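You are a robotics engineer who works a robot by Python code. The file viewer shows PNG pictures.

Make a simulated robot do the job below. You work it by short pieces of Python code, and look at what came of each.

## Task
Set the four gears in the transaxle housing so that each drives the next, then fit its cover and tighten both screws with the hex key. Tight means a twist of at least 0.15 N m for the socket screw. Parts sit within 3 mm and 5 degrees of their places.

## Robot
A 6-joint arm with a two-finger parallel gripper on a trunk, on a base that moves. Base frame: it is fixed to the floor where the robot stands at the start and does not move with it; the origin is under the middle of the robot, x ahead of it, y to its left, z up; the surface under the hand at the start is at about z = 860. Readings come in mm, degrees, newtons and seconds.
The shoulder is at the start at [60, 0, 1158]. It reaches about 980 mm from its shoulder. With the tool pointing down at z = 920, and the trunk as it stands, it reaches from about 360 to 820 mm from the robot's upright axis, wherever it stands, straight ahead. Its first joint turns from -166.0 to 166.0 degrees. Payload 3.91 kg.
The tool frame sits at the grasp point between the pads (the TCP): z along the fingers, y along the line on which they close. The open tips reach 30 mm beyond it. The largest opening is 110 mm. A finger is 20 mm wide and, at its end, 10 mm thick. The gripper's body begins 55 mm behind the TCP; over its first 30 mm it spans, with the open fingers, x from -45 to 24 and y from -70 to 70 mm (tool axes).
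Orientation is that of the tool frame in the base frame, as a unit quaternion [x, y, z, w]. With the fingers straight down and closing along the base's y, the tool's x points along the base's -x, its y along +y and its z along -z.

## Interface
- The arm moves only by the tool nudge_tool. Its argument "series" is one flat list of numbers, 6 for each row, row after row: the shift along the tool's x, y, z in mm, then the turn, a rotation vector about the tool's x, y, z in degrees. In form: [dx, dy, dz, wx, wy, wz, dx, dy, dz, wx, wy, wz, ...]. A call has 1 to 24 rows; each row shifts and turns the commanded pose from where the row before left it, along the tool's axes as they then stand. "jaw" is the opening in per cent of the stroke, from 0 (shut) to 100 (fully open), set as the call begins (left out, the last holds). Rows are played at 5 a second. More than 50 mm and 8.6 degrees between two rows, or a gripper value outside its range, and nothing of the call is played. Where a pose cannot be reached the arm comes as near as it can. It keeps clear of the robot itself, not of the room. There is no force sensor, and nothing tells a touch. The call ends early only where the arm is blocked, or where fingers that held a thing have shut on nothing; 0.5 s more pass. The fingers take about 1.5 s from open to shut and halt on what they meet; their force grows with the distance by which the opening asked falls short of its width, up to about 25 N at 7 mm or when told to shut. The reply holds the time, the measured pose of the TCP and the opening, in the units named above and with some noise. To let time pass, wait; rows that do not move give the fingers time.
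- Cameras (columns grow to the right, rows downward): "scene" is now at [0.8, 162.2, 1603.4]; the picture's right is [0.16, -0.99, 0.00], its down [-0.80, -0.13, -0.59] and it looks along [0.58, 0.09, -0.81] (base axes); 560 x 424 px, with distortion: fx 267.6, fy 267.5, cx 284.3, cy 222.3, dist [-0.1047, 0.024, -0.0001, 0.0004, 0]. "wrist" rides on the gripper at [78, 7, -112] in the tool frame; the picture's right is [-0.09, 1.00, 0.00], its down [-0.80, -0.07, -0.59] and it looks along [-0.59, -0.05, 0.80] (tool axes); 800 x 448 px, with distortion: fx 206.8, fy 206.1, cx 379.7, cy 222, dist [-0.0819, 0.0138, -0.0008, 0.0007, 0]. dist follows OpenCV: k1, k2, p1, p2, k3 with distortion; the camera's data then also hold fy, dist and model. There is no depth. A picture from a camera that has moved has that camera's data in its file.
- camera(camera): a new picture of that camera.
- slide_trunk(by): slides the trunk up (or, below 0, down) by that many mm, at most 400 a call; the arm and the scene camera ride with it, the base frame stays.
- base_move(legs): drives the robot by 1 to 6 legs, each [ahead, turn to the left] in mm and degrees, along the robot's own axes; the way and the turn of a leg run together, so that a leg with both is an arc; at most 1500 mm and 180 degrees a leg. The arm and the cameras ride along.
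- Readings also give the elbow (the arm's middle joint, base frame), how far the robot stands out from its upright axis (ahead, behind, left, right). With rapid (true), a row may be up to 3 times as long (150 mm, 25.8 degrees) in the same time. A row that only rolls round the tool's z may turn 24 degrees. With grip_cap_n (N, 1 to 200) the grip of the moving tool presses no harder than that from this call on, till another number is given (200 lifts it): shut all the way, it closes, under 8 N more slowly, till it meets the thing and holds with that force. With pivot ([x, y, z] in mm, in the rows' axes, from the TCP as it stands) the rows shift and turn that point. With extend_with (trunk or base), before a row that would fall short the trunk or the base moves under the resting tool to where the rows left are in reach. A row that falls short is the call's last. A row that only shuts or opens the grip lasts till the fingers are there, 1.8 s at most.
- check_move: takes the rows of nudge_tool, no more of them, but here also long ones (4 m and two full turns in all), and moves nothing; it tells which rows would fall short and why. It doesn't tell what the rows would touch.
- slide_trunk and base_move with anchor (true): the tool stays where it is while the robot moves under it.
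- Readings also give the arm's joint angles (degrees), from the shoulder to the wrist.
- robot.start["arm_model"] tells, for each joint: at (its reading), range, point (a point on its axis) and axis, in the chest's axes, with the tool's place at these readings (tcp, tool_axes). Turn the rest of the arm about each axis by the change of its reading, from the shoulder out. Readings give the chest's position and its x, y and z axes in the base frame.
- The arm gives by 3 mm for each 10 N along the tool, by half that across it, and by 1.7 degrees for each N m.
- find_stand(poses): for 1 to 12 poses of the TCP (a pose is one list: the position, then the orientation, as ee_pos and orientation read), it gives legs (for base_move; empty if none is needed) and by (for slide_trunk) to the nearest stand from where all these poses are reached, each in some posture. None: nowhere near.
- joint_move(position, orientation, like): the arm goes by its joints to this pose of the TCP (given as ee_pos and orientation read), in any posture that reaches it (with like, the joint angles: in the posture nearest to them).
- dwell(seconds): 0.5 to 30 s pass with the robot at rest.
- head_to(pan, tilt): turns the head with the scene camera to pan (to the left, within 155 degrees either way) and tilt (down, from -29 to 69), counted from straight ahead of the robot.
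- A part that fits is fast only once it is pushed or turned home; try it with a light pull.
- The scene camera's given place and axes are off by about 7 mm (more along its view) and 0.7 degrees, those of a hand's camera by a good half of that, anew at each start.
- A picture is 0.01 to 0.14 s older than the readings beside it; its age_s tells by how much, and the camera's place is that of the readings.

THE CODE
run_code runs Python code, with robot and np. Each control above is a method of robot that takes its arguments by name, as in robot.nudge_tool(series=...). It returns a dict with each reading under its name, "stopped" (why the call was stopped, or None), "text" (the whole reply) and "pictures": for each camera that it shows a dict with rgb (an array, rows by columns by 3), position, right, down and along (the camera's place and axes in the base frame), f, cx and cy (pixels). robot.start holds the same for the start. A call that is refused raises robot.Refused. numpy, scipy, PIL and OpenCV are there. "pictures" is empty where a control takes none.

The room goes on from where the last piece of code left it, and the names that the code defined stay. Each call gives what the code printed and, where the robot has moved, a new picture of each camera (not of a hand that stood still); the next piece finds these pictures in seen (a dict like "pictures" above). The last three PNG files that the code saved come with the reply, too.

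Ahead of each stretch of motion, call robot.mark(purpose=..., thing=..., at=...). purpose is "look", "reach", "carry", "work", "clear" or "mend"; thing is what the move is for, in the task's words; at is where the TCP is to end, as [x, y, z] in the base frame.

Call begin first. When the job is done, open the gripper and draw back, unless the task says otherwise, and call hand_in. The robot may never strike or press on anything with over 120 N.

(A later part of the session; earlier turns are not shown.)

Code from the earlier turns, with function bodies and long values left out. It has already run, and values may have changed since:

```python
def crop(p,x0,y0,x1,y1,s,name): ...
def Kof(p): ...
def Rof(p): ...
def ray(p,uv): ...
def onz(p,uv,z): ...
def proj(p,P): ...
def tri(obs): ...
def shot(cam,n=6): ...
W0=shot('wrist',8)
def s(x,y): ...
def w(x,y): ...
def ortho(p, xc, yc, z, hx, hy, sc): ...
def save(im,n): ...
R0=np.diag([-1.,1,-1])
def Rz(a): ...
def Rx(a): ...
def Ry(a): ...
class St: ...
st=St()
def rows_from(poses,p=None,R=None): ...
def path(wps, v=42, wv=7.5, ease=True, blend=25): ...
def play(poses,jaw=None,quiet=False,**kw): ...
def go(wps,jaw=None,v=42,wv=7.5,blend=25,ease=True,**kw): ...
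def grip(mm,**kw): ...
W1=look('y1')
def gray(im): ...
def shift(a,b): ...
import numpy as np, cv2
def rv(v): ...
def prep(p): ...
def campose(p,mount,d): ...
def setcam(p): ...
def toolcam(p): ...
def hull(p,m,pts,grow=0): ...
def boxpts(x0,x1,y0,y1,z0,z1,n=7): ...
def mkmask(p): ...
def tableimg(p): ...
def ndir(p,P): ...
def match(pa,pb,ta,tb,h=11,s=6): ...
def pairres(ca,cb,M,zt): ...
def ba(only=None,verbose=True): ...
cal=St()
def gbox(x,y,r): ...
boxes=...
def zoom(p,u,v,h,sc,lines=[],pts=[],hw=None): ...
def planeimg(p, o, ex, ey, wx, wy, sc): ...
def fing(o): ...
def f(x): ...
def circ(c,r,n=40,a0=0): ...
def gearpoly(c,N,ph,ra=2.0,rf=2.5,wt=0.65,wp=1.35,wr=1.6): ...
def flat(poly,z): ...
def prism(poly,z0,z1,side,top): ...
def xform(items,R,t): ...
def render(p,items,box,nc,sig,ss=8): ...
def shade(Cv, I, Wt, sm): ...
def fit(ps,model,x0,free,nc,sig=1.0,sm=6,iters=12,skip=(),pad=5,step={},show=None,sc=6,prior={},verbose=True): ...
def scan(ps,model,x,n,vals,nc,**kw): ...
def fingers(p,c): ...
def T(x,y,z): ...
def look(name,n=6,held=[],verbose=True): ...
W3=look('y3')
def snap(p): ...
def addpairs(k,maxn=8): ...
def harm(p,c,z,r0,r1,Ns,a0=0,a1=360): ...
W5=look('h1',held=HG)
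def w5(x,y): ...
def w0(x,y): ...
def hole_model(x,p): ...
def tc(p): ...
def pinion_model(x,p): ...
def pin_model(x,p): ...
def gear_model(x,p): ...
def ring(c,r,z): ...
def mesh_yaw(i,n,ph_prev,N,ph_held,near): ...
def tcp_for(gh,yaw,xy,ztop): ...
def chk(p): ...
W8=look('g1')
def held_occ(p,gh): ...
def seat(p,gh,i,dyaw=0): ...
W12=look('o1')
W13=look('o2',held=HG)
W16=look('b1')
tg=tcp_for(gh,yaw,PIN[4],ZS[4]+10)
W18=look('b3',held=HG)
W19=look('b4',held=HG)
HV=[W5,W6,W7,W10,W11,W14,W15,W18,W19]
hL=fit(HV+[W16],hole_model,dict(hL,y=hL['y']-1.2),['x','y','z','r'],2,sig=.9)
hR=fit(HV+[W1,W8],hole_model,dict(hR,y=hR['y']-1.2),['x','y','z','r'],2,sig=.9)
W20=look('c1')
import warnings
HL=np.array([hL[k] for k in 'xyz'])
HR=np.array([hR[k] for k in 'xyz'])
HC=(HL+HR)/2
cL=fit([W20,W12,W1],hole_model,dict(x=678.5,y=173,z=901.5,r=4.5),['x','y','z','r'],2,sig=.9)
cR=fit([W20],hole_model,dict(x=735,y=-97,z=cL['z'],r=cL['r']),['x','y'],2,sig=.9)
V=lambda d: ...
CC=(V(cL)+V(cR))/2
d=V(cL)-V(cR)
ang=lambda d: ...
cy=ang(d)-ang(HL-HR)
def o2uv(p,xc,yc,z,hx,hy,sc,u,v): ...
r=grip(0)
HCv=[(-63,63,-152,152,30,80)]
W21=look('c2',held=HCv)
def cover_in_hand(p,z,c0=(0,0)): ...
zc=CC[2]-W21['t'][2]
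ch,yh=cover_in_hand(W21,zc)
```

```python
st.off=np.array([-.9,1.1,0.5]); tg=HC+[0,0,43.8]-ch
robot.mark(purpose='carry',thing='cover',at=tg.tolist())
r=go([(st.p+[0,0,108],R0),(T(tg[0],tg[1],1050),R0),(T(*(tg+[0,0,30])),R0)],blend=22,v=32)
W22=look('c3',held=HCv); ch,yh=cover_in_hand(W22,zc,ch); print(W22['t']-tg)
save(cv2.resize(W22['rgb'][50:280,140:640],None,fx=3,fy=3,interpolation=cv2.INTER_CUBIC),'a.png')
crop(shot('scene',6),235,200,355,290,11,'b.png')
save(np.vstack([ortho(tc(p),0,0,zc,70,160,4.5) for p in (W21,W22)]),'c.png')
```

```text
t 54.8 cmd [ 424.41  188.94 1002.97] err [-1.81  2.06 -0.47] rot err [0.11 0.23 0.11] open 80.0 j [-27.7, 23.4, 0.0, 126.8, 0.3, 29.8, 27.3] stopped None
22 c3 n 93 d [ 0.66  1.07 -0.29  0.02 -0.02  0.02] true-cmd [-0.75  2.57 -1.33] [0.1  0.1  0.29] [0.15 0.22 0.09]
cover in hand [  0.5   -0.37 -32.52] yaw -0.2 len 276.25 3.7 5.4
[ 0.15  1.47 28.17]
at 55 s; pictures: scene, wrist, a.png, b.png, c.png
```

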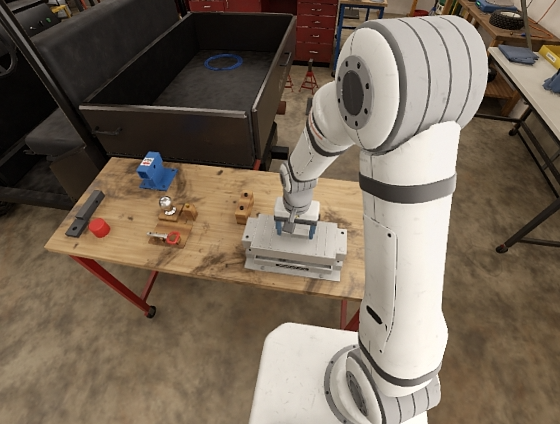

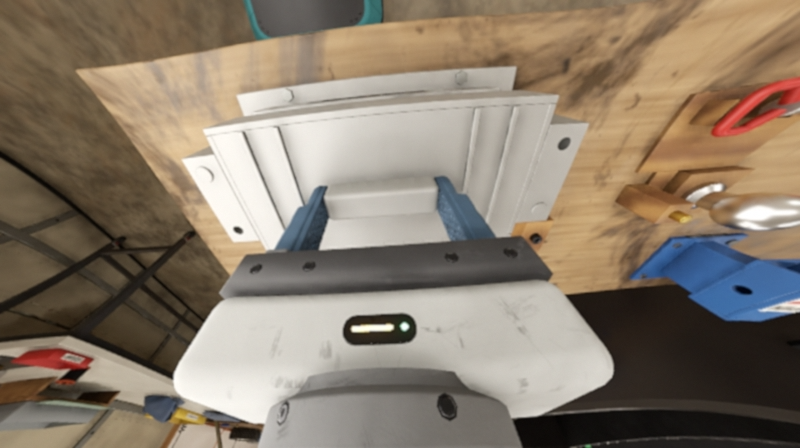

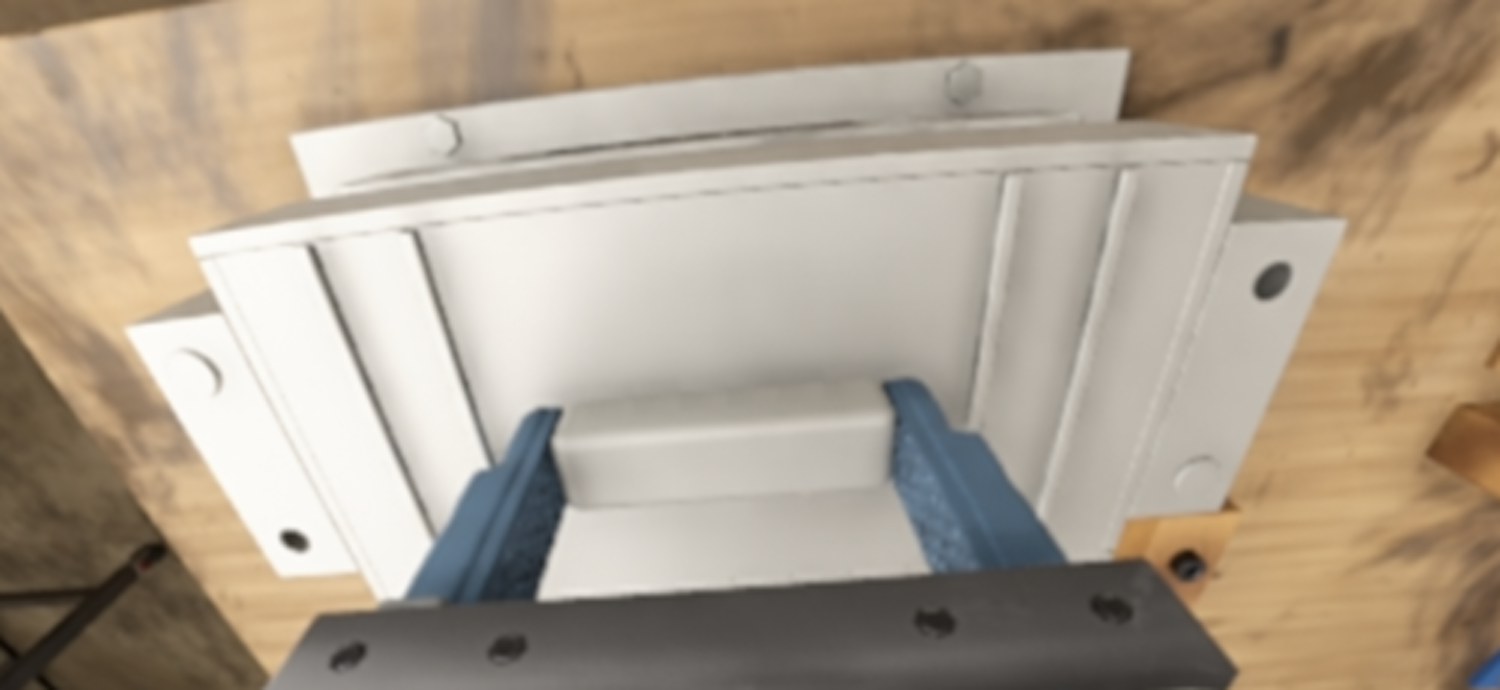

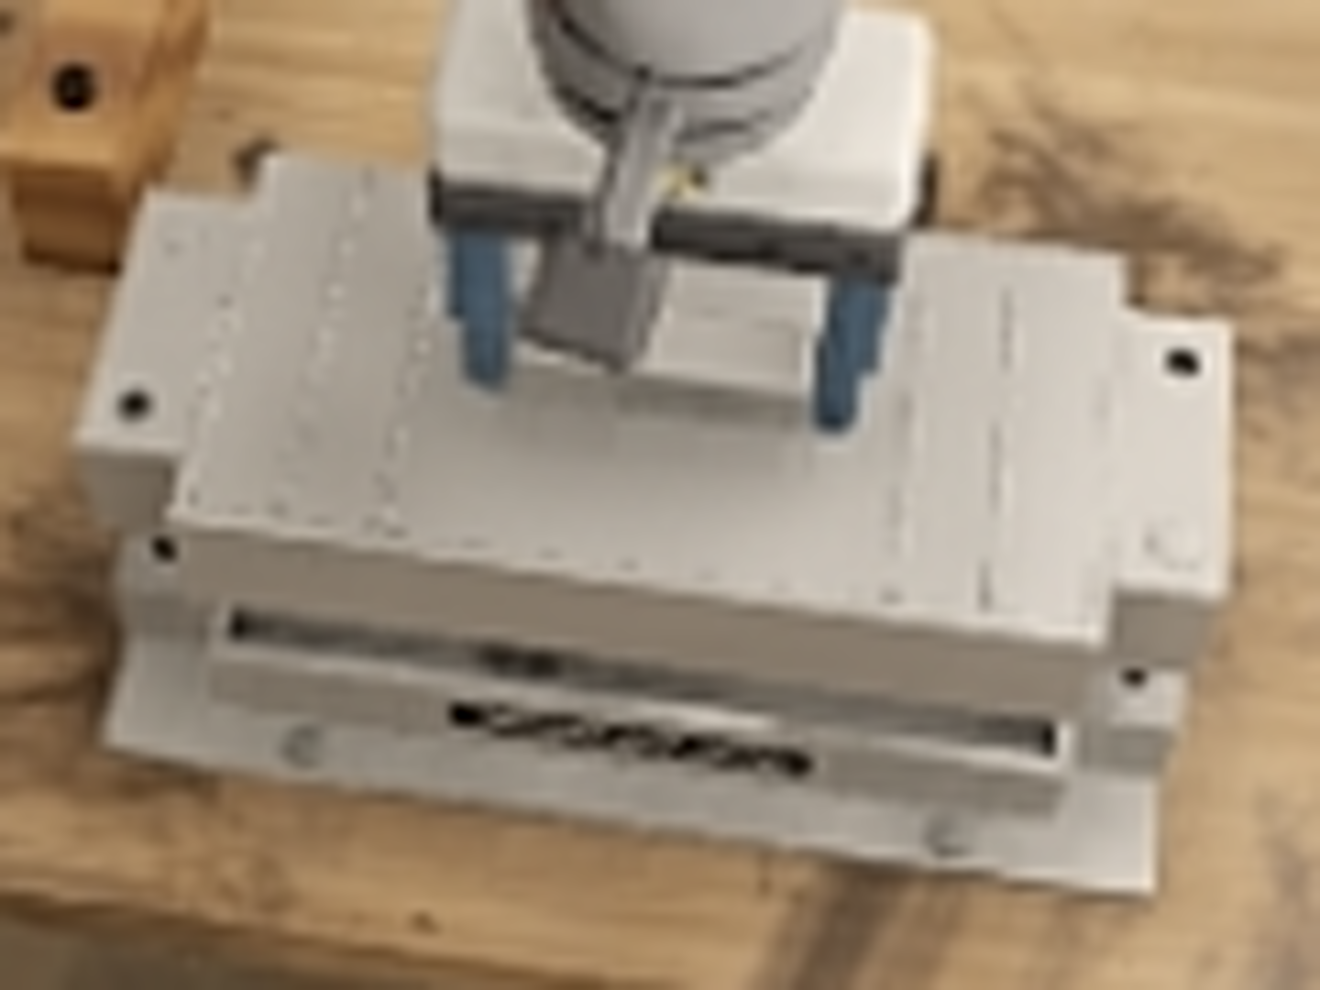

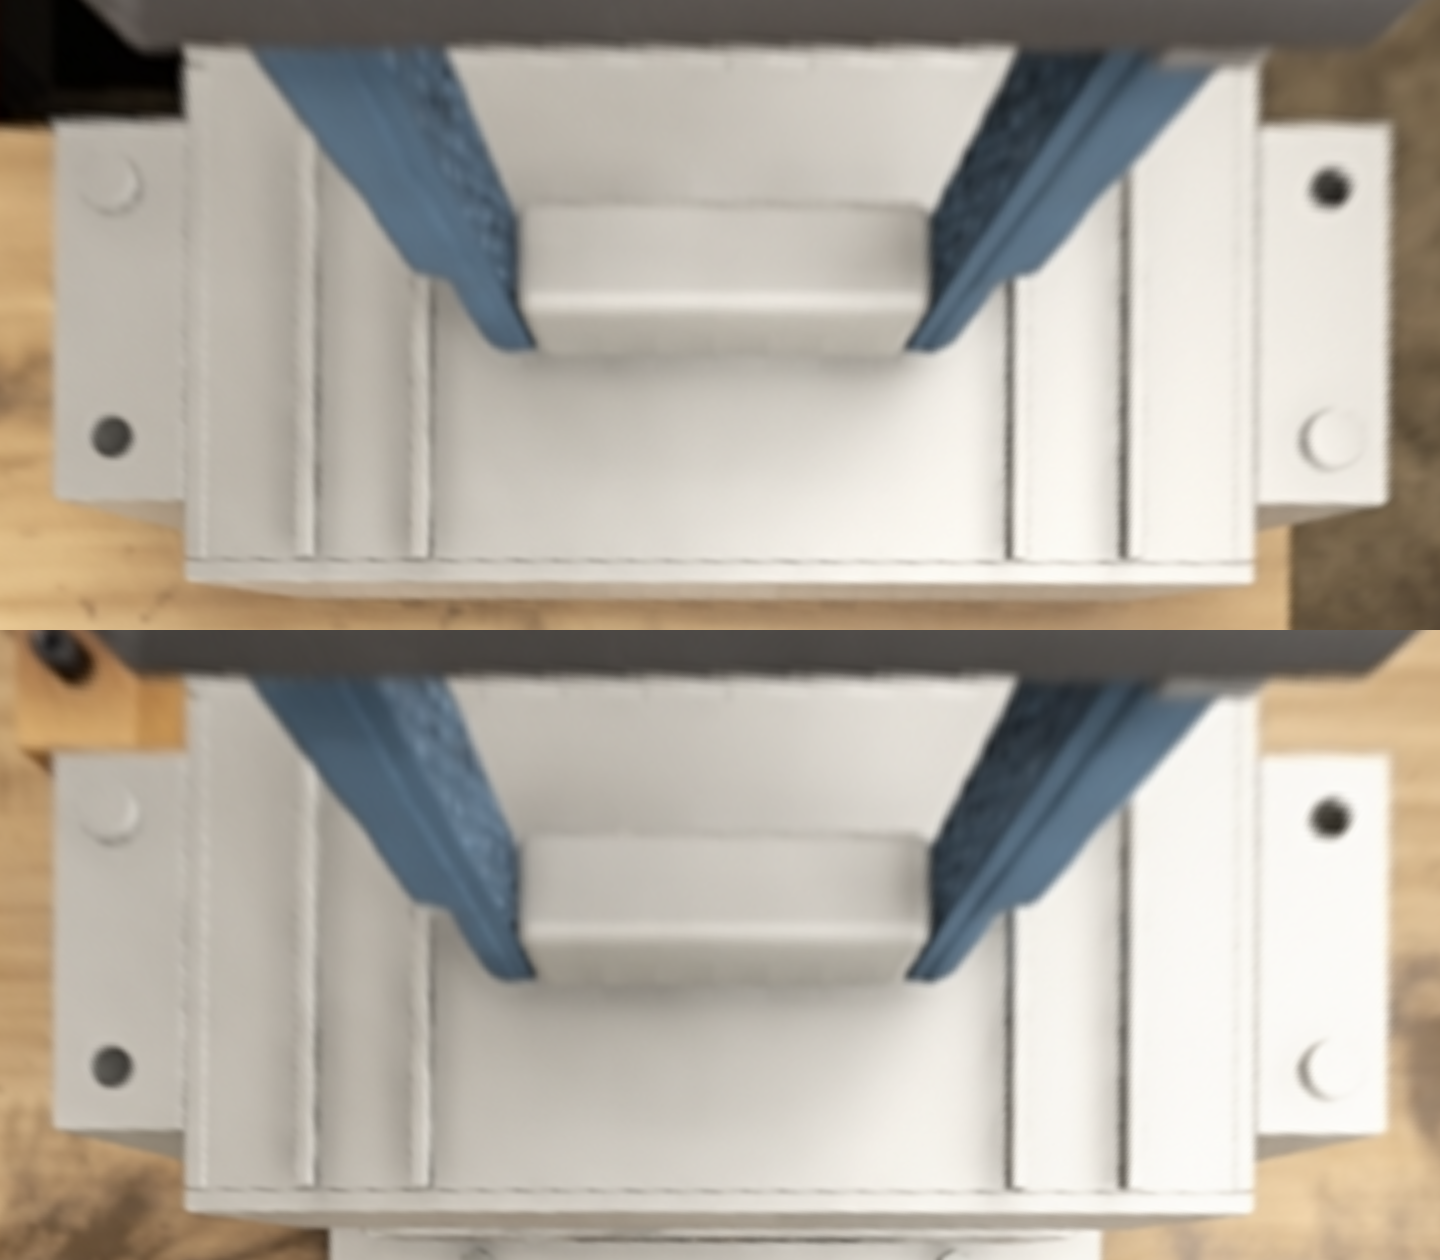

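```python
p0=st.p+[-.15,-1.47,0]; Rc=Rz(-.08)@R0
r=play([(p0+[0,0,-d],Rc) for d in (3,7,10)])
W23=look('c4',held=HCv); e=W23['t']-tg; print(e)
assert np.hypot(e[0],e[1])<1.5
p0=st.p-[e[0],e[1],0]
r=play([(p0+[0,0,-d],Rc) for d in (1.5,4,6.5,9,11.5)])
if st.m[2]-st.p[2]<1.2: r=play([(p0+[0,0,-d],Rc) for d in np.linspace(14,e[2]+2.5,4)])
W24=look('c5',held=HCv); print(W24['t']-tg); c2,y2=cover_in_hand(W24,zc,ch)
crop(shot('scene',6),235,200,355,290,11,'b.png')
save(cv2.resize(W24['rgb'][50:280,140:640],None,fx=3,fy=3,interpolation=cv2.INTER_CUBIC),'a.png')
```

```text
t 55.7 cmd [424.26 187.47 992.97] err [-2.16  2.23 -0.57] rot err [0.11 0.23 0.19] open 80.0 j [-27.5, 24.5, 0.0, 127.3, 0.3, 28.3, 27.0] stopped None
23 c4 n 157 d [ 0.17  0.57  0.29  0.01 -0.07  0.  ] true-cmd [-0.79  1.81 -0.49] [0.12 0.15 0.37] [0.12 0.17 0.07]
[-0.04 -0.76 19.01]
t 57.0 cmd [424.31 188.23 981.47] err [-2.61  1.57 -0.07] rot err [0.11 0.23 0.19] open 80.0 j [-27.6, 25.9, 0.0, 127.4, 0.3, 26.7, 27.1] stopped None
t 58.0 cmd [424.31 188.23 971.46] err [-1.21 -0.63  1.94] rot err [0.   0.23 0.19] open 80.0 j [-27.4, 27.1, 0.0, 127.4, 0.3, 25.6, 27.0] stopped None
24 c5 n 361 d [-0.54  0.2  -0.04  0.07 -0.09  0.04] true-cmd [-0.93  0.89  2.21] [0.07 0.12 0.37] [0.05 0.1  0.02]
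[-0.14 -0.92  0.2 ]
cover in hand [  0.49  -0.32 -32.52] yaw -0.18 len 276.13 3.7 5.4
at 58 s; pictures: scene, wrist, b.png, a.png
```

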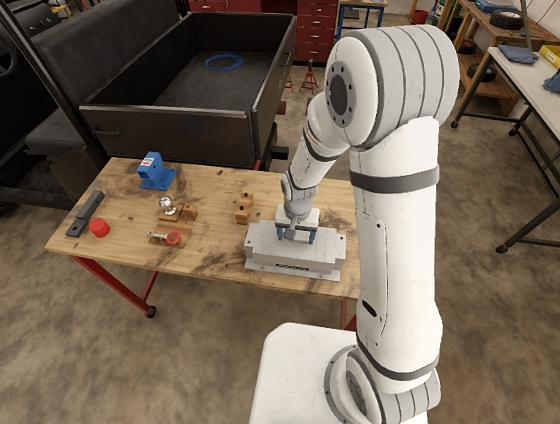

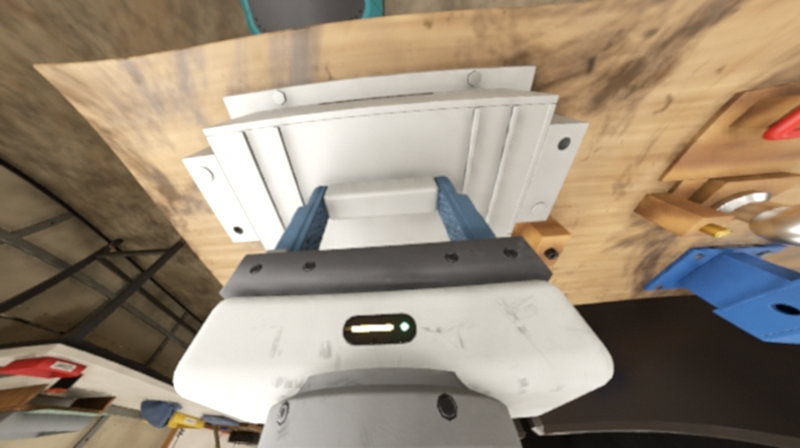

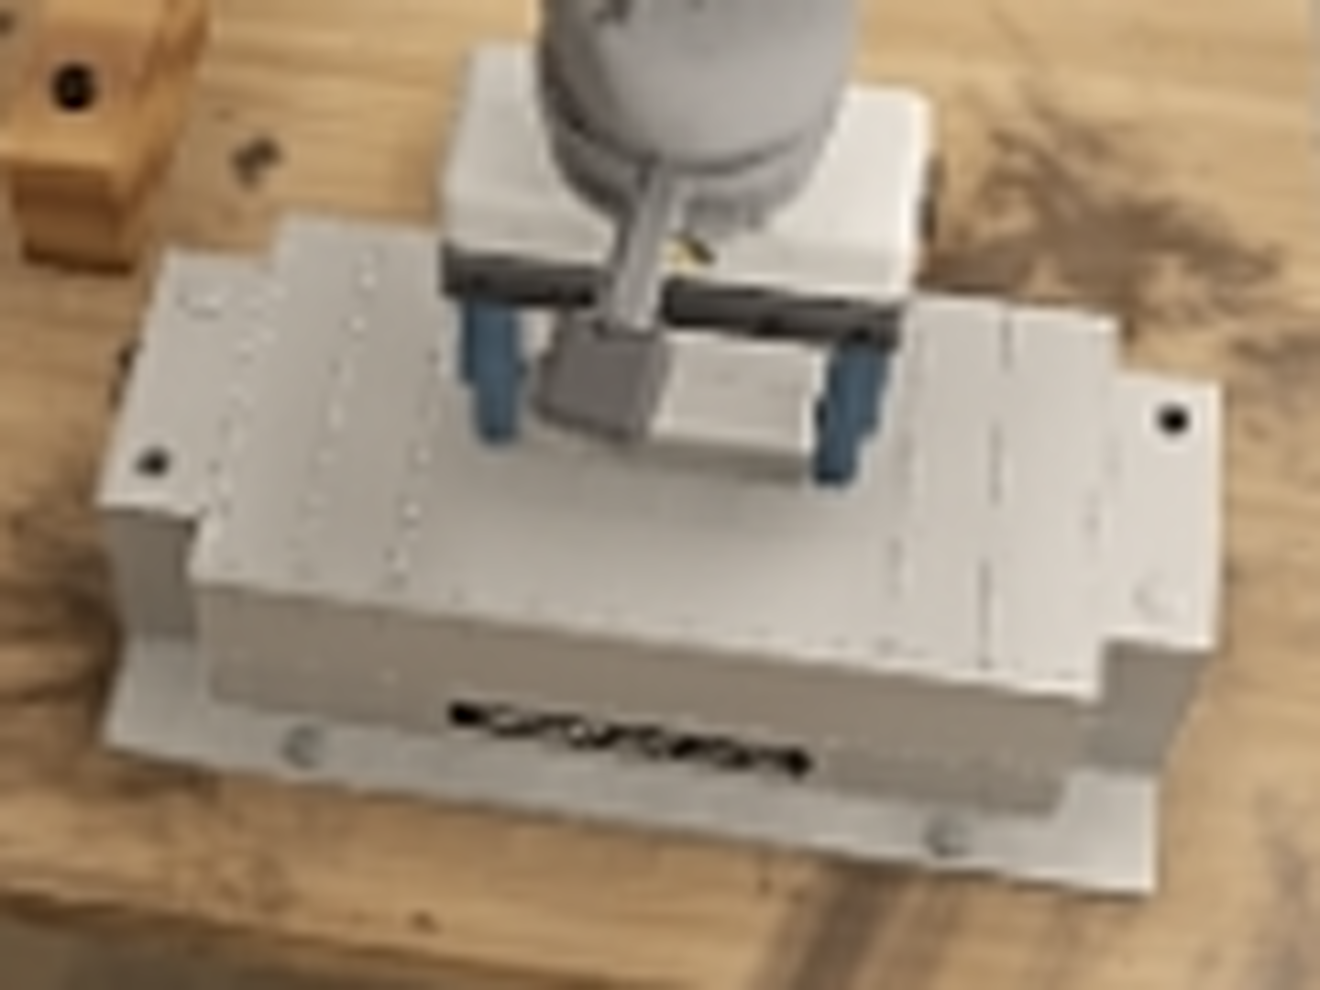

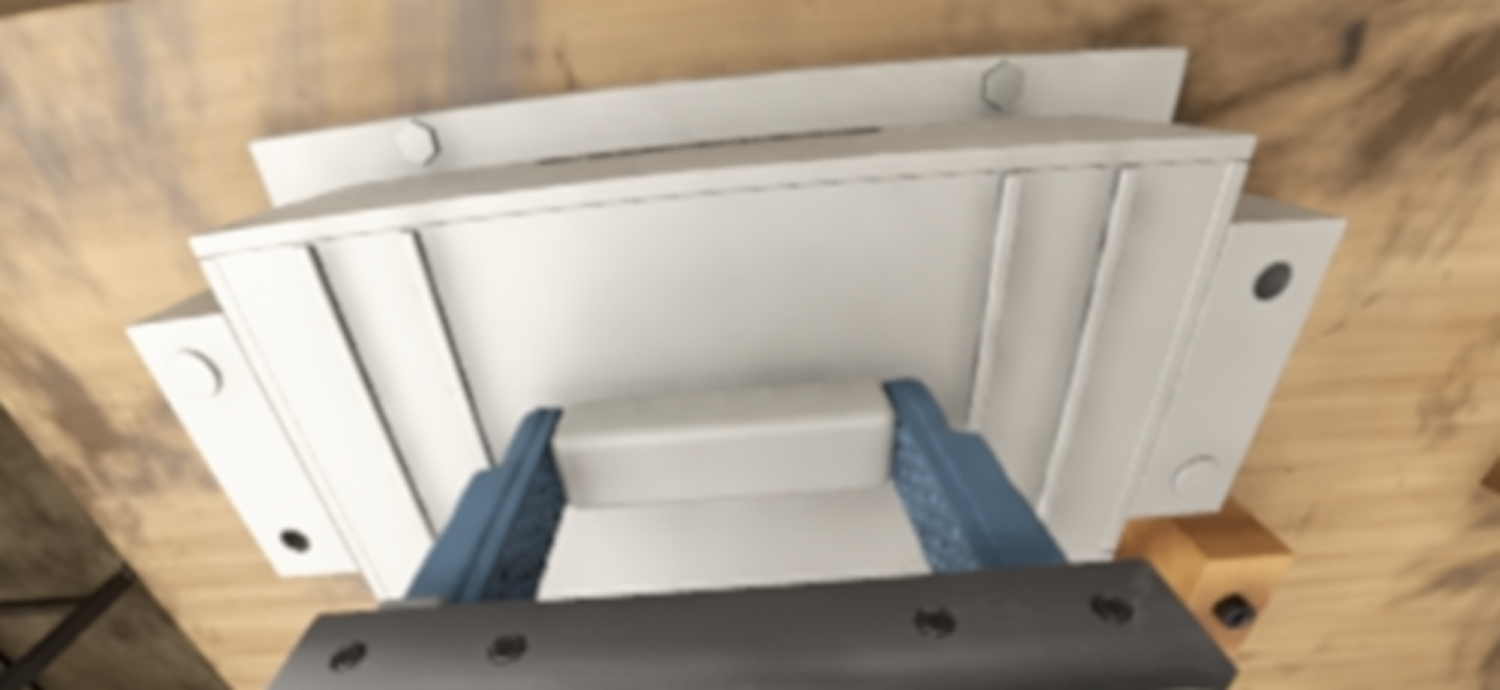

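```python
ba(verbose=False); print(cal.mount,cal.zt)
hL=fit(HV+[W16],hole_model,hL,['x','y','z','r'],2,sig=.9); hR=fit(HV+[W1,W8],hole_model,hR,['x','y','z','r'],2,sig=.9)
HL=V(hL);HR=V(hR)
a=fit([W24],hole_model,dict(hL,z=941,r=4.53),['x','y'],2,sig=.9); b=fit([W24],hole_model,dict(hR,z=941,r=4.53),['x','y'],2,sig=.9)
print(V(a)-HL,V(b)-HR)
S1p=tri([(W5,(490,230)),(W18,(587,254)),(W1,(757,157)),(W24,(552,254))]); S2p=tri([(W18,(564,283)),(W0,w(980,638)),(W19,(582,303))]); print(S1p,S2p)
c=S1p[0]
save(np.vstack([np.hstack([zoom(p,*proj(p,c-[0,0,3])[0],18,12) for p in (W5,W24,W1)]),np.hstack([zoom(p,*proj(p,S2p[0]-[0,0,3])[0],18,12) for p in (W18,W19,W3)])]),'a.png')
```

```text
[-2.23 -2.   -0.29 -0.34 -0.06 -0.12] 857.3098635347394
{'x': '395.68+-0.01', 'y': '324.69+-0.01', 'z': '897.19+-0.02', 'r': '4.44+-0.01'} rms 3.78 it 1
{'x': '451.96+-0.02', 'y': '54.49+-0.02', 'z': '897.13+-0.02', 'r': '4.25+-0.01'} rms 4.26 it 1
{'x': '395.40+-0.04', 'y': '324.28+-0.04'} rms 3.66 it 2
{'x': '451.98+-0.07', 'y': '53.70+-0.07'} rms 5.40 it 5
[-0.28 -0.42 43.81] [ 0.02 -0.79 43.87]
(array([584.6 , 434.09, 882.74]), [np.float64(19.314791003286096), np.float64(12.77409985517456), np.float64(24.46115131582399), np.float64(4.177080213612013)]) (array([590.27, 382.11, 923.72]), [np.float64(0.41734265285231503), np.float64(0.2260772762683978), np.float64(0.5843855994299689)])
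at 58 s; pictures: a.png
```

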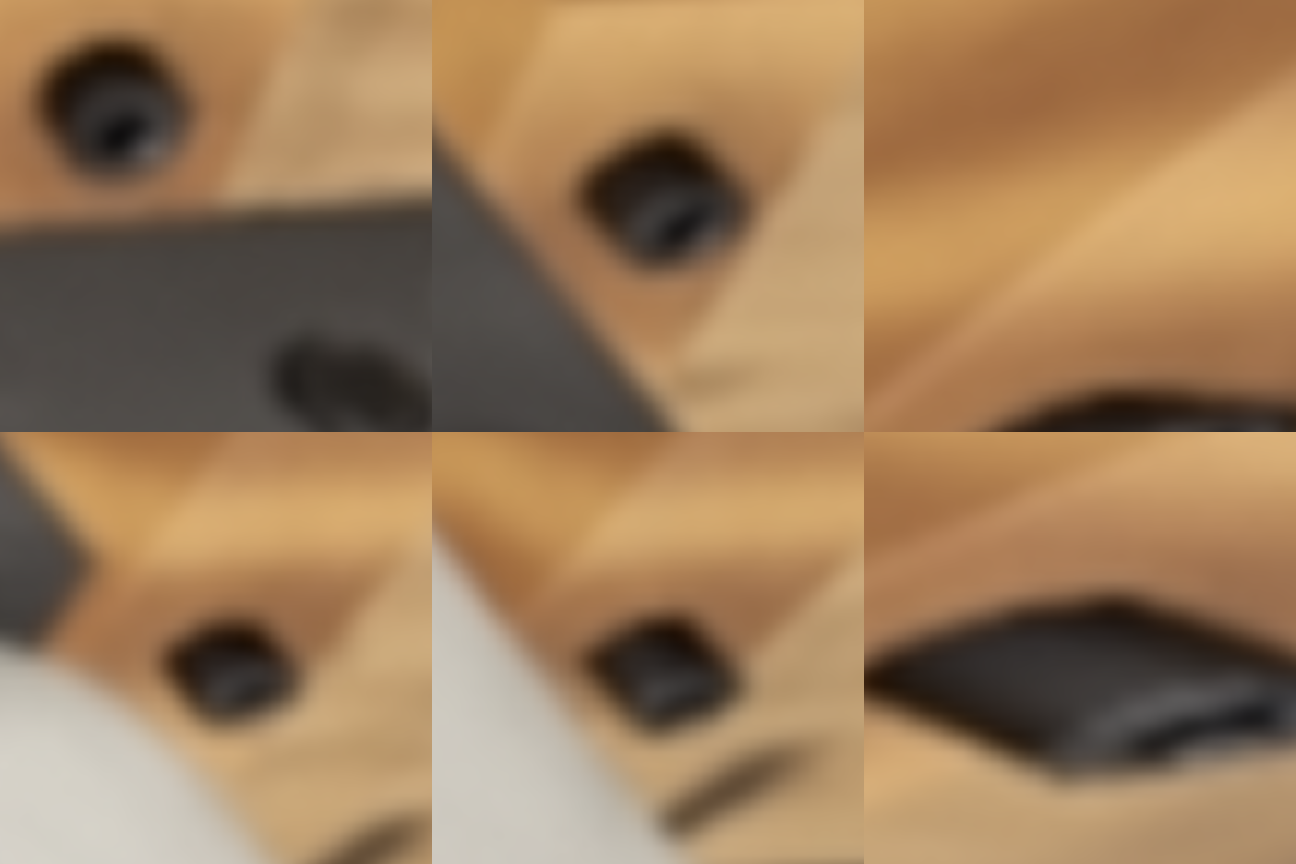

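```python
def head_model(x,p):
    c=(x['x'],x['y']); return prism(circ(c,x['r']),x['z']-x['h'],x['z'],1,2)+[('face',flat(circ(c,x['rs'],6,x['ph']),x['z']),None,3)]+fingers(p,4)
hk=dict(skip=(4,),sig=.9)
s2=fit([W18,W19,W3,W1,W0],head_model,dict(x=590.3,y=382.1,z=924,r=6.5,h=8,rs=3.5,ph=0),['x','y','z','r','h','rs'],5,show='a.png',iters=25,**hk)
s1=fit([W5,W18,W19,W24,W22,W0],head_model,dict(s2,x=s2['x']-60),['x','y','z','r','h'],5,iters=25,**hk)
robot.mark(purpose='work',thing='cover',at=tg.tolist())
r=play([(st.p+[.1,.7,1.8],Rz(-.1)@st.R)])
W25=look('c6',held=HCv)
a=fit([W25],hole_model,dict(hL,z=941,r=4.53),['x','y'],2,sig=.9); b=fit([W25],hole_model,dict(hR,z=941,r=4.53),['x','y'],2,sig=.9)
print(V(a)-HL,V(b)-HR,W25['t']-W24['t'])
```

```text
{'x': '592.71+-0.08', 'y': '384.16+-0.19', 'z': '925.37+-0.09', 'r': '6.35+-0.05', 'h': '7.46+-0.09', 'rs': '5.43+-0.30'} rms 6.69 it 13
{'x': '533.95+-0.21', 'y': '385.27+-0.27', 'z': '924.33+-0.20', 'r': '6.57+-0.08', 'h': '6.76+-0.19'} rms 5.95 it 6
t 58.6 cmd [424.41 188.93 973.26] err [-1.41  1.37  0.64] rot err [ 0.    0.23 -0.05] open 80.0 j [-27.5, 27.1, 0.0, 127.3, 0.3, 25.9, 27.5] stopped None
25 c6 n 424 d [ 0.37  0.36 -0.41 -0.03 -0.   -0.05] true-cmd [-0.69  1.17  0.71] [0.02 0.22 0.08] [0.04 0.09 0.02]
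{'x': '396.45+-0.04', 'y': '325.44+-0.04'} rms 3.66 it 3
{'x': '451.63+-0.08', 'y': '54.49+-0.07'} rms 5.69 it 2
[ 0.77  0.75 43.81] [-0.33 -0.   43.87] [0.29 1.03 0.29]
at 59 s; pictures: scene, wrist, a.png
```

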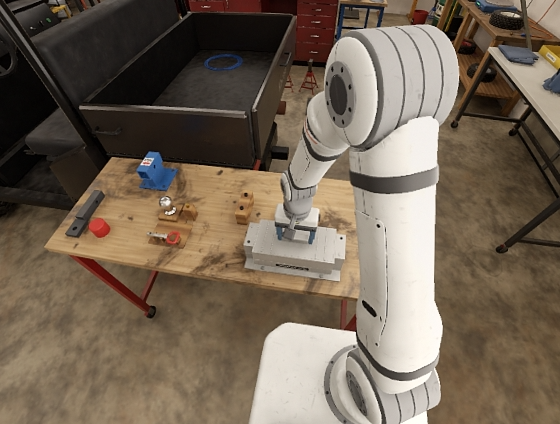

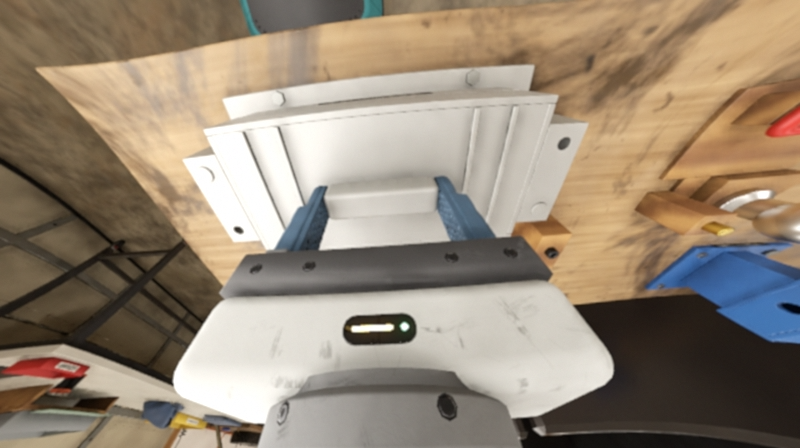

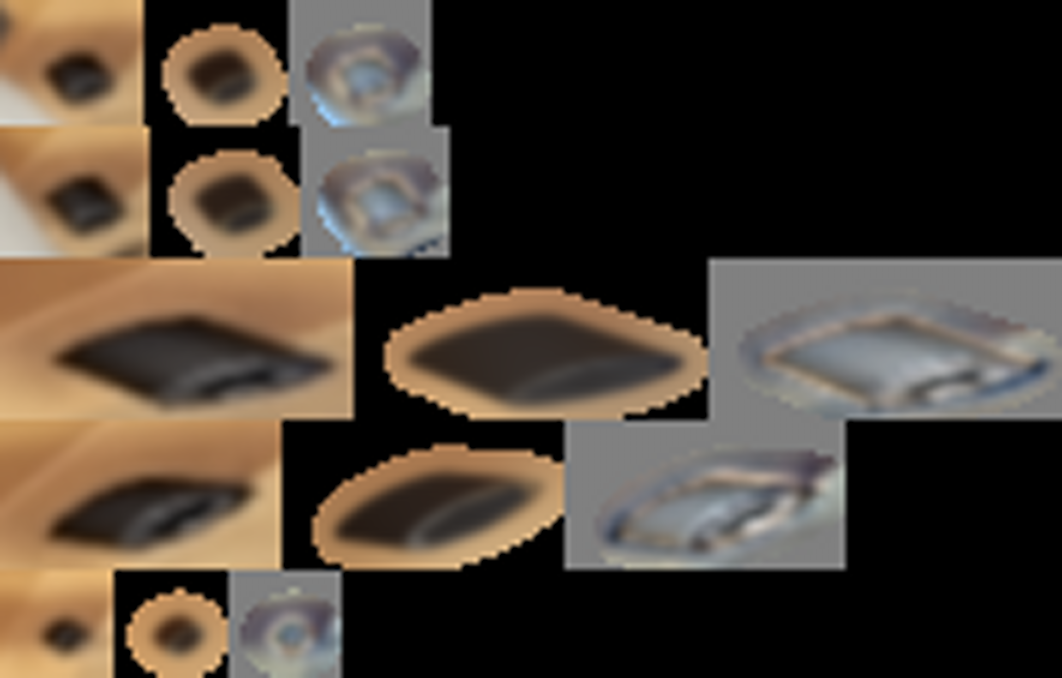

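```python
r=play([(st.p+[-.05,-.35,-.3],Rz(.17)@st.R)])
W26=look('c7',held=HCv); z=W26['t'][2]+zc
a=fit([W26],hole_model,dict(hL,z=z,r=4.53),['x','y'],2,sig=.9); b=fit([W26],hole_model,dict(hR,z=z,r=4.53),['x','y'],2,sig=.9)
print(V(a)-HL,V(b)-HR,W26['t']-W24['t'])
```

```text
t 58.9 cmd [424.36 188.58 972.96] err [-1.36  1.72  1.04] rot err [ 0.    0.23 -0.22] open 80.0 j [-27.5, 27.1, 0.0, 127.2, 0.3, 25.9, 27.5] stopped None
26 c7 n 479 d [ 0.38  0.39 -0.41 -0.03 -0.   -0.07] true-cmd [-0.62  1.52  1.13] [ 0.01  0.22 -0.11] [0.04 0.08 0.02]
{'x': '396.33+-0.04', 'y': '324.93+-0.04'} rms 3.56 it 2
{'x': '451.21+-0.07', 'y': '55.04+-0.07'} rms 5.39 it 2
[ 0.65  0.24 44.38] [-0.75  0.55 44.44] [0.31 1.03 0.4 ]
at 59 s; pictures: scene, wrist
```

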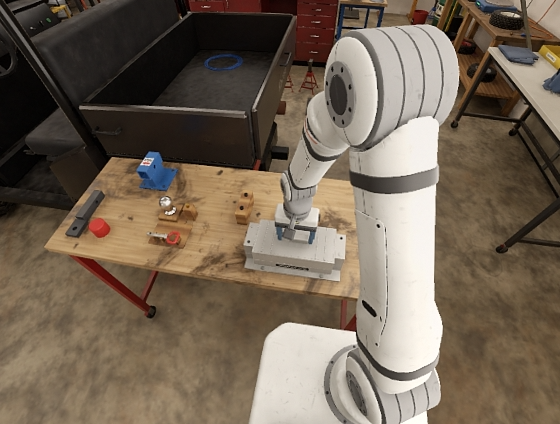

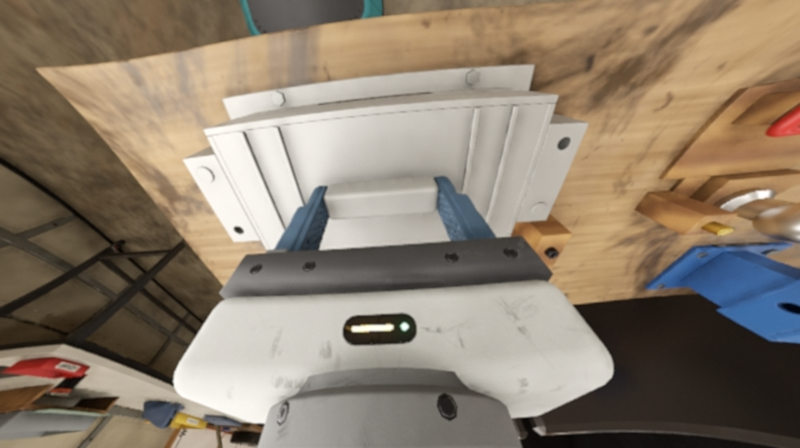

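```python
Rn=Rz(.33)@st.R
r=play([(st.p+[0,-.35,0],Rn),(st.p+[0,-.35,-1.2],Rn)])
W27=look('c8',held=HCv); z=W27['t'][2]+zc
a=fit([W27],hole_model,dict(hL,z=z,r=4.53),['x','y'],2,sig=.9); b=fit([W27],hole_model,dict(hR,z=z,r=4.53),['x','y'],2,sig=.9)
print(V(a)-HL,V(b)-HR,W27['t']-W24['t'])
```

```text
t 59.5 cmd [424.36 188.23 971.76] err [-1.06  2.17  2.44] rot err [-0.    0.34 -0.09] open 80.0 j [-27.5, 27.1, 0.0, 127.1, 0.3, 26.0, 27.0] stopped None
27 c8 n 545 d [ 0.66 -0.43  0.63  0.01 -0.05  0.04] true-cmd [-0.27  1.97  2.55] [-0.01  0.25 -0.01] [0.04 0.07 0.02]
{'x': '395.62+-0.03', 'y': '324.66+-0.04'} rms 3.48 it 1
{'x': '452.25+-0.09', 'y': '55.59+-0.08'} rms 5.91 it 4
[-0.07 -0.03 44.61] [ 0.29  1.1  44.67] [0.66 1.14 0.63]
at 60 s; pictures: scene, wrist
```

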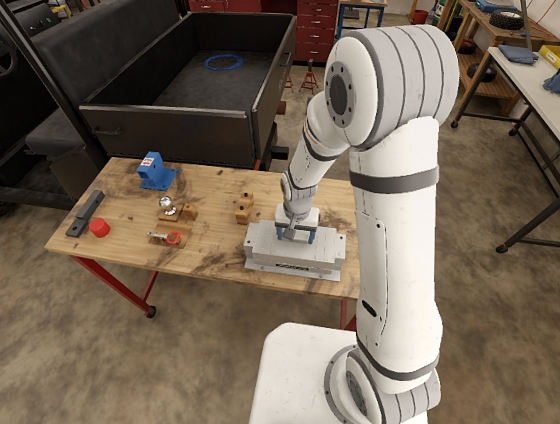

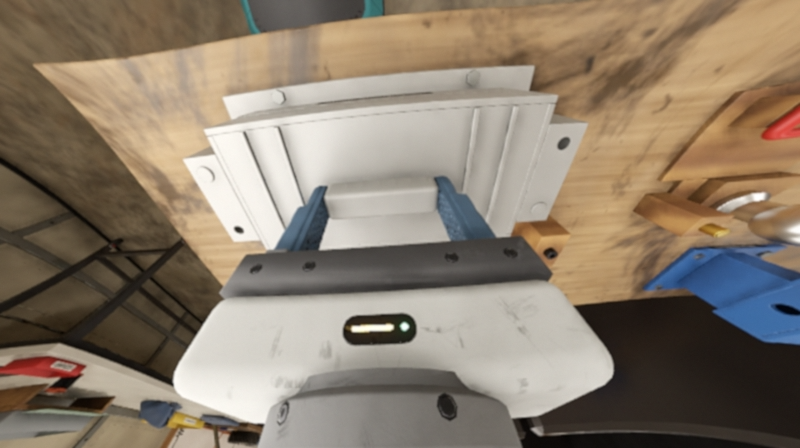

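```python
robot.mark(purpose='clear',thing='cover',at=(st.p+[0,0,45]).tolist())
grip(94)
boxes['cover']=(362,486,38,342,897,946); boxes['handle']=(412,436,147,232,940,965)
W28=look('c9')
def covchk(ps,z=941.0,fr=['x','y']):
    a=fit(ps,hole_model,dict(hL,z=z,r=4.53),fr,2,sig=.9,verbose=False); b=fit(ps,hole_model,dict(hR,z=z,r=4.53),fr,2,sig=.9,verbose=False); print('cover holes',V(a)-HL,V(b)-HR); return V(a),V(b)
covchk([W28])
r=go([(st.p+[0,0,32],st.R)],v=20,quiet=True)
robot.mark(purpose='reach',thing='screw',at=[533,385,948])
st.off=np.array([-.8,1.8,-.3]); Rs=Rz(20)@R0
r=go([(st.p+[10,18,18],st.R),(T(533.3,384.8,1015),Rs),(T(533.3,384.8,972),Rs)],jaw=30,blend=20)
W29=look('s1')
s1=fit([W29],head_model,dict(s1,x=533.3,y=384.8,z=925.3,h=8,r=6.5,rs=3.5),['x','y','rs'],5,show='a.png',sc=14,iters=25,**hk); print(W29['t'])
save(zoom(W29,380,180,45,12),'b.png')
```

```text
t 60.4 cmd [424.36 188.23 971.76] err [-0.86  2.17  1.64] rot err [ 0.    0.   -0.09] open 93.7 j [-27.6, 27.2, 0.0, 127.3, 0.0, 25.5, 27.3] stopped None
28 c9 n 587 d [ 0.93  0.11 -0.76  0.02 -0.01  0.03] true-cmd [-0.01  1.94  1.73] [ 0.01 -0.05  0.06] [0.04 0.07 0.02]
cover holes [ 0.42  0.13 43.81] [ 0.78 -0.18 43.87]
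t 63.3 cmd [534.1 383.  972.3] err [-1.7  2.1  0.2] rot err [-0.11 -0.02  0.15] open 29.9 j [-39.2, 46.4, 0.0, 87.2, -0.2, 46.5, 19.1] stopped None
29 s1 n 163 d [ 0.66 -0.51  0.72 -0.07 -0.04 -0.05] true-cmd [-1.11  2.2   0.26] [-0.2   0.04  0.23] [0.14 0.15 0.14]
{'x': '533.41+-0.11', 'y': '385.16+-0.08', 'rs': '3.58+-0.24'} rms 4.95 it 2
[532.99 385.2  972.56]
at 63 s; pictures: scene, wrist, a.png, b.png
```

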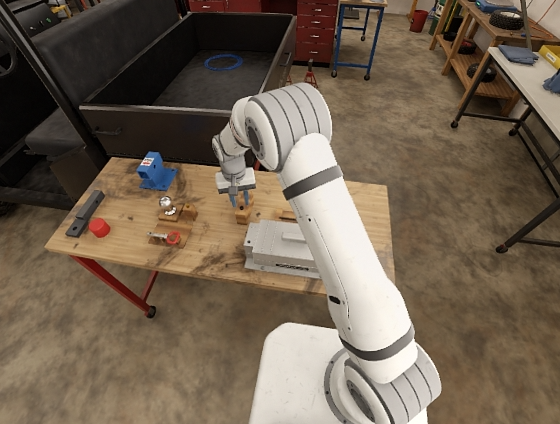

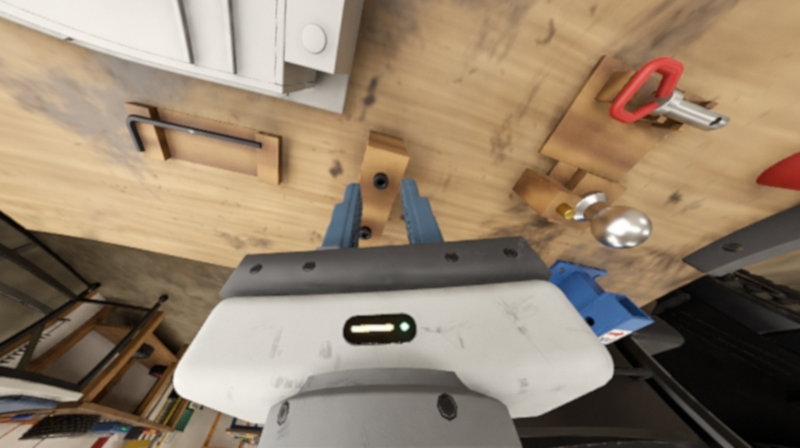

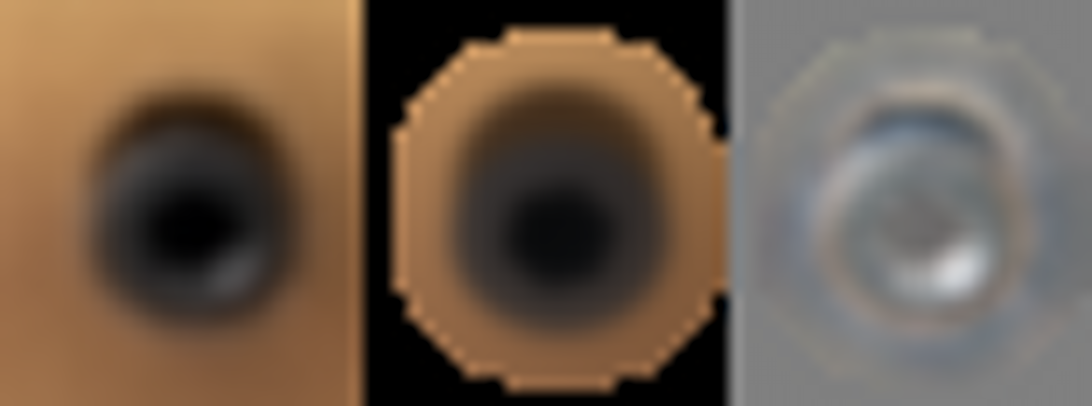

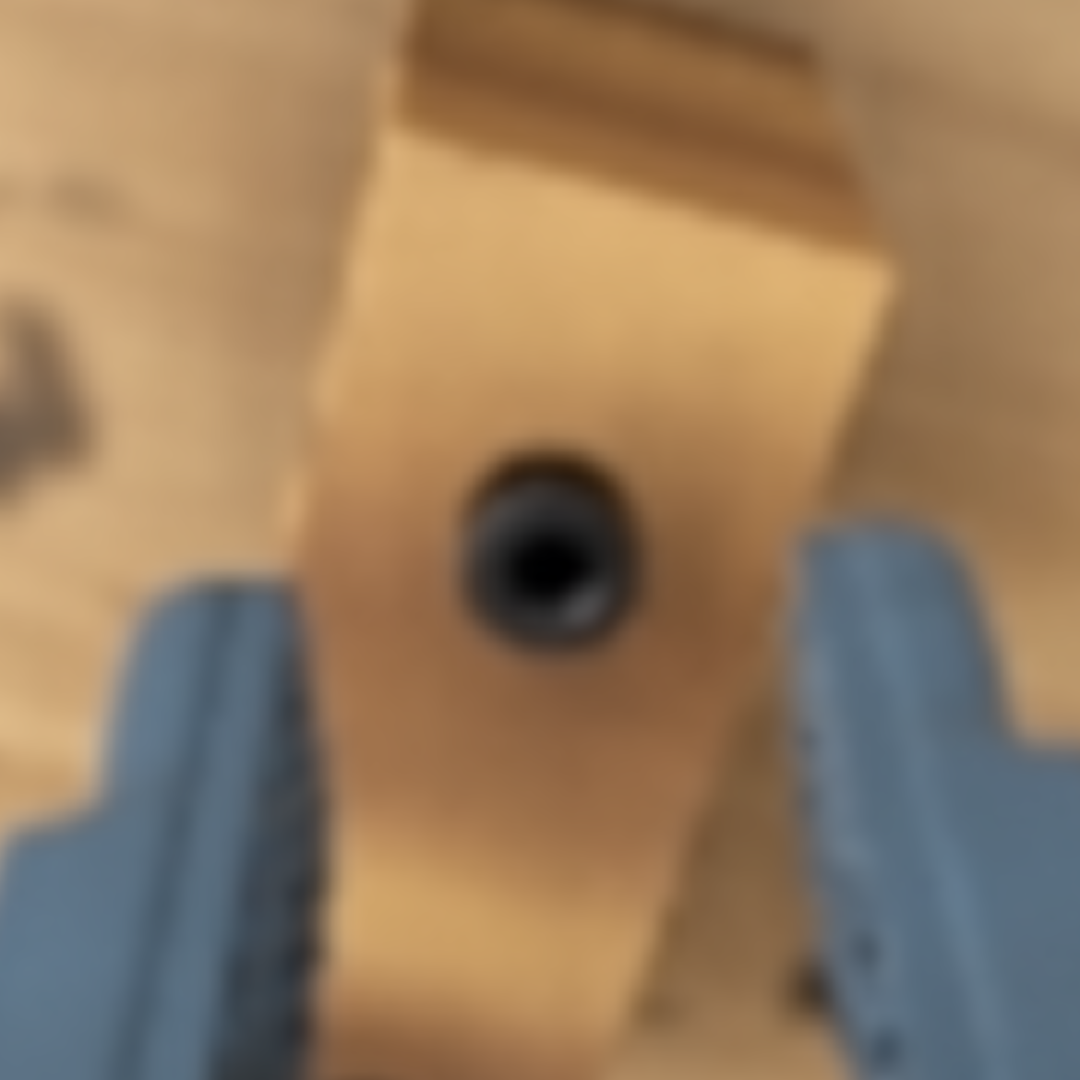

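```python
st.off=W29['t']-st.p
robot.mark(purpose='reach',thing='screw',at=[533,385,948])
r=go([(T(s1['x'],s1['y'],948.4),Rs)],v=12,jaw=24); r=grip(0)
HS=[(-9,9,-9,9,20,92)]
W30=look('s2',held=HS); print(W30['t'])
sh=fit([tc(W30)],head_model,dict(s1,x=0,y=0,z=925.3-W30['t'][2]),['x','y'],5,**hk); print(sh['z'])
assert 10<r['opening']<14.5
robot.mark(purpose='carry',thing='screw',at=[396,325,980])
p0=st.p.copy(); r=play([(p0+[0,0,d],Rs) for d in (5,15,28,42,58,78,95,103)])
W31=look('s3',held=HS)
sh=fit([tc(W31)],head_model,sh,['x','y'],5,**hk)
q=tc(W31); c=(sh['x'],sh['y'])
save(np.hstack([zoom(tc(W30),380,185,40,9,hw=30),zoom(q,380,185,40,9,hw=30),zoom(q,380,185,40,9,[ring(c,4,sh['z']-8-L) for L in (50,)]+[ring(c,6.5,sh['z'])],hw=30)]),'a.png')
crop(shot('scene',6),210,160,280,230,12,'b.png')
```

```text
t 64.3 cmd [534.52 382.96 948.14] err [-1.42  1.74  1.26] rot err [-0.09 -0.13  0.15] open 24.0 j [-39.2, 48.6, 0.0, 87.2, -0.1, 44.2, 19.1] stopped None
t 65.1 cmd [534.52 382.96 948.14] err [-1.52  1.64  1.26] rot err [ 0.02 -0.11  0.15] open 11.8 j [-39.2, 48.6, 0.0, 87.2, -0.1, 44.2, 19.0] stopped None
30 s2 n 322 d [-0.23 -1.17  0.73 -0.01 -0.04 -0.07] true-cmd [-1.35  2.16  1.28] [-0.06 -0.05  0.23] [0.06 0.07 0.07]
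[533.17 385.12 949.42]
{'x': '-0.00+-0.09', 'y': '-0.07+-0.14'} rms 4.32 it 1
-24.118689062769135
t 67.3 cmd [ 534.52  382.96 1051.14] err [-0.22  0.64 -0.24] rot err [-0.09 -0.13  0.15] open 11.7 j [-39.1, 39.9, 0.0, 85.5, -0.1, 54.7, 19.0] stopped None
31 s3 n 658 d [ 0.25 -0.39  0.33 -0.03  0.09 -0.05] true-cmd [-1.04  1.52  0.65] [-0.12  0.02  0.21] [0.08 0.07 0.07]
{'x': '-0.75+-0.11', 'y': '0.40+-0.18'} rms 6.81 it 3
at 67 s; pictures: scene, wrist, a.png, b.png
```

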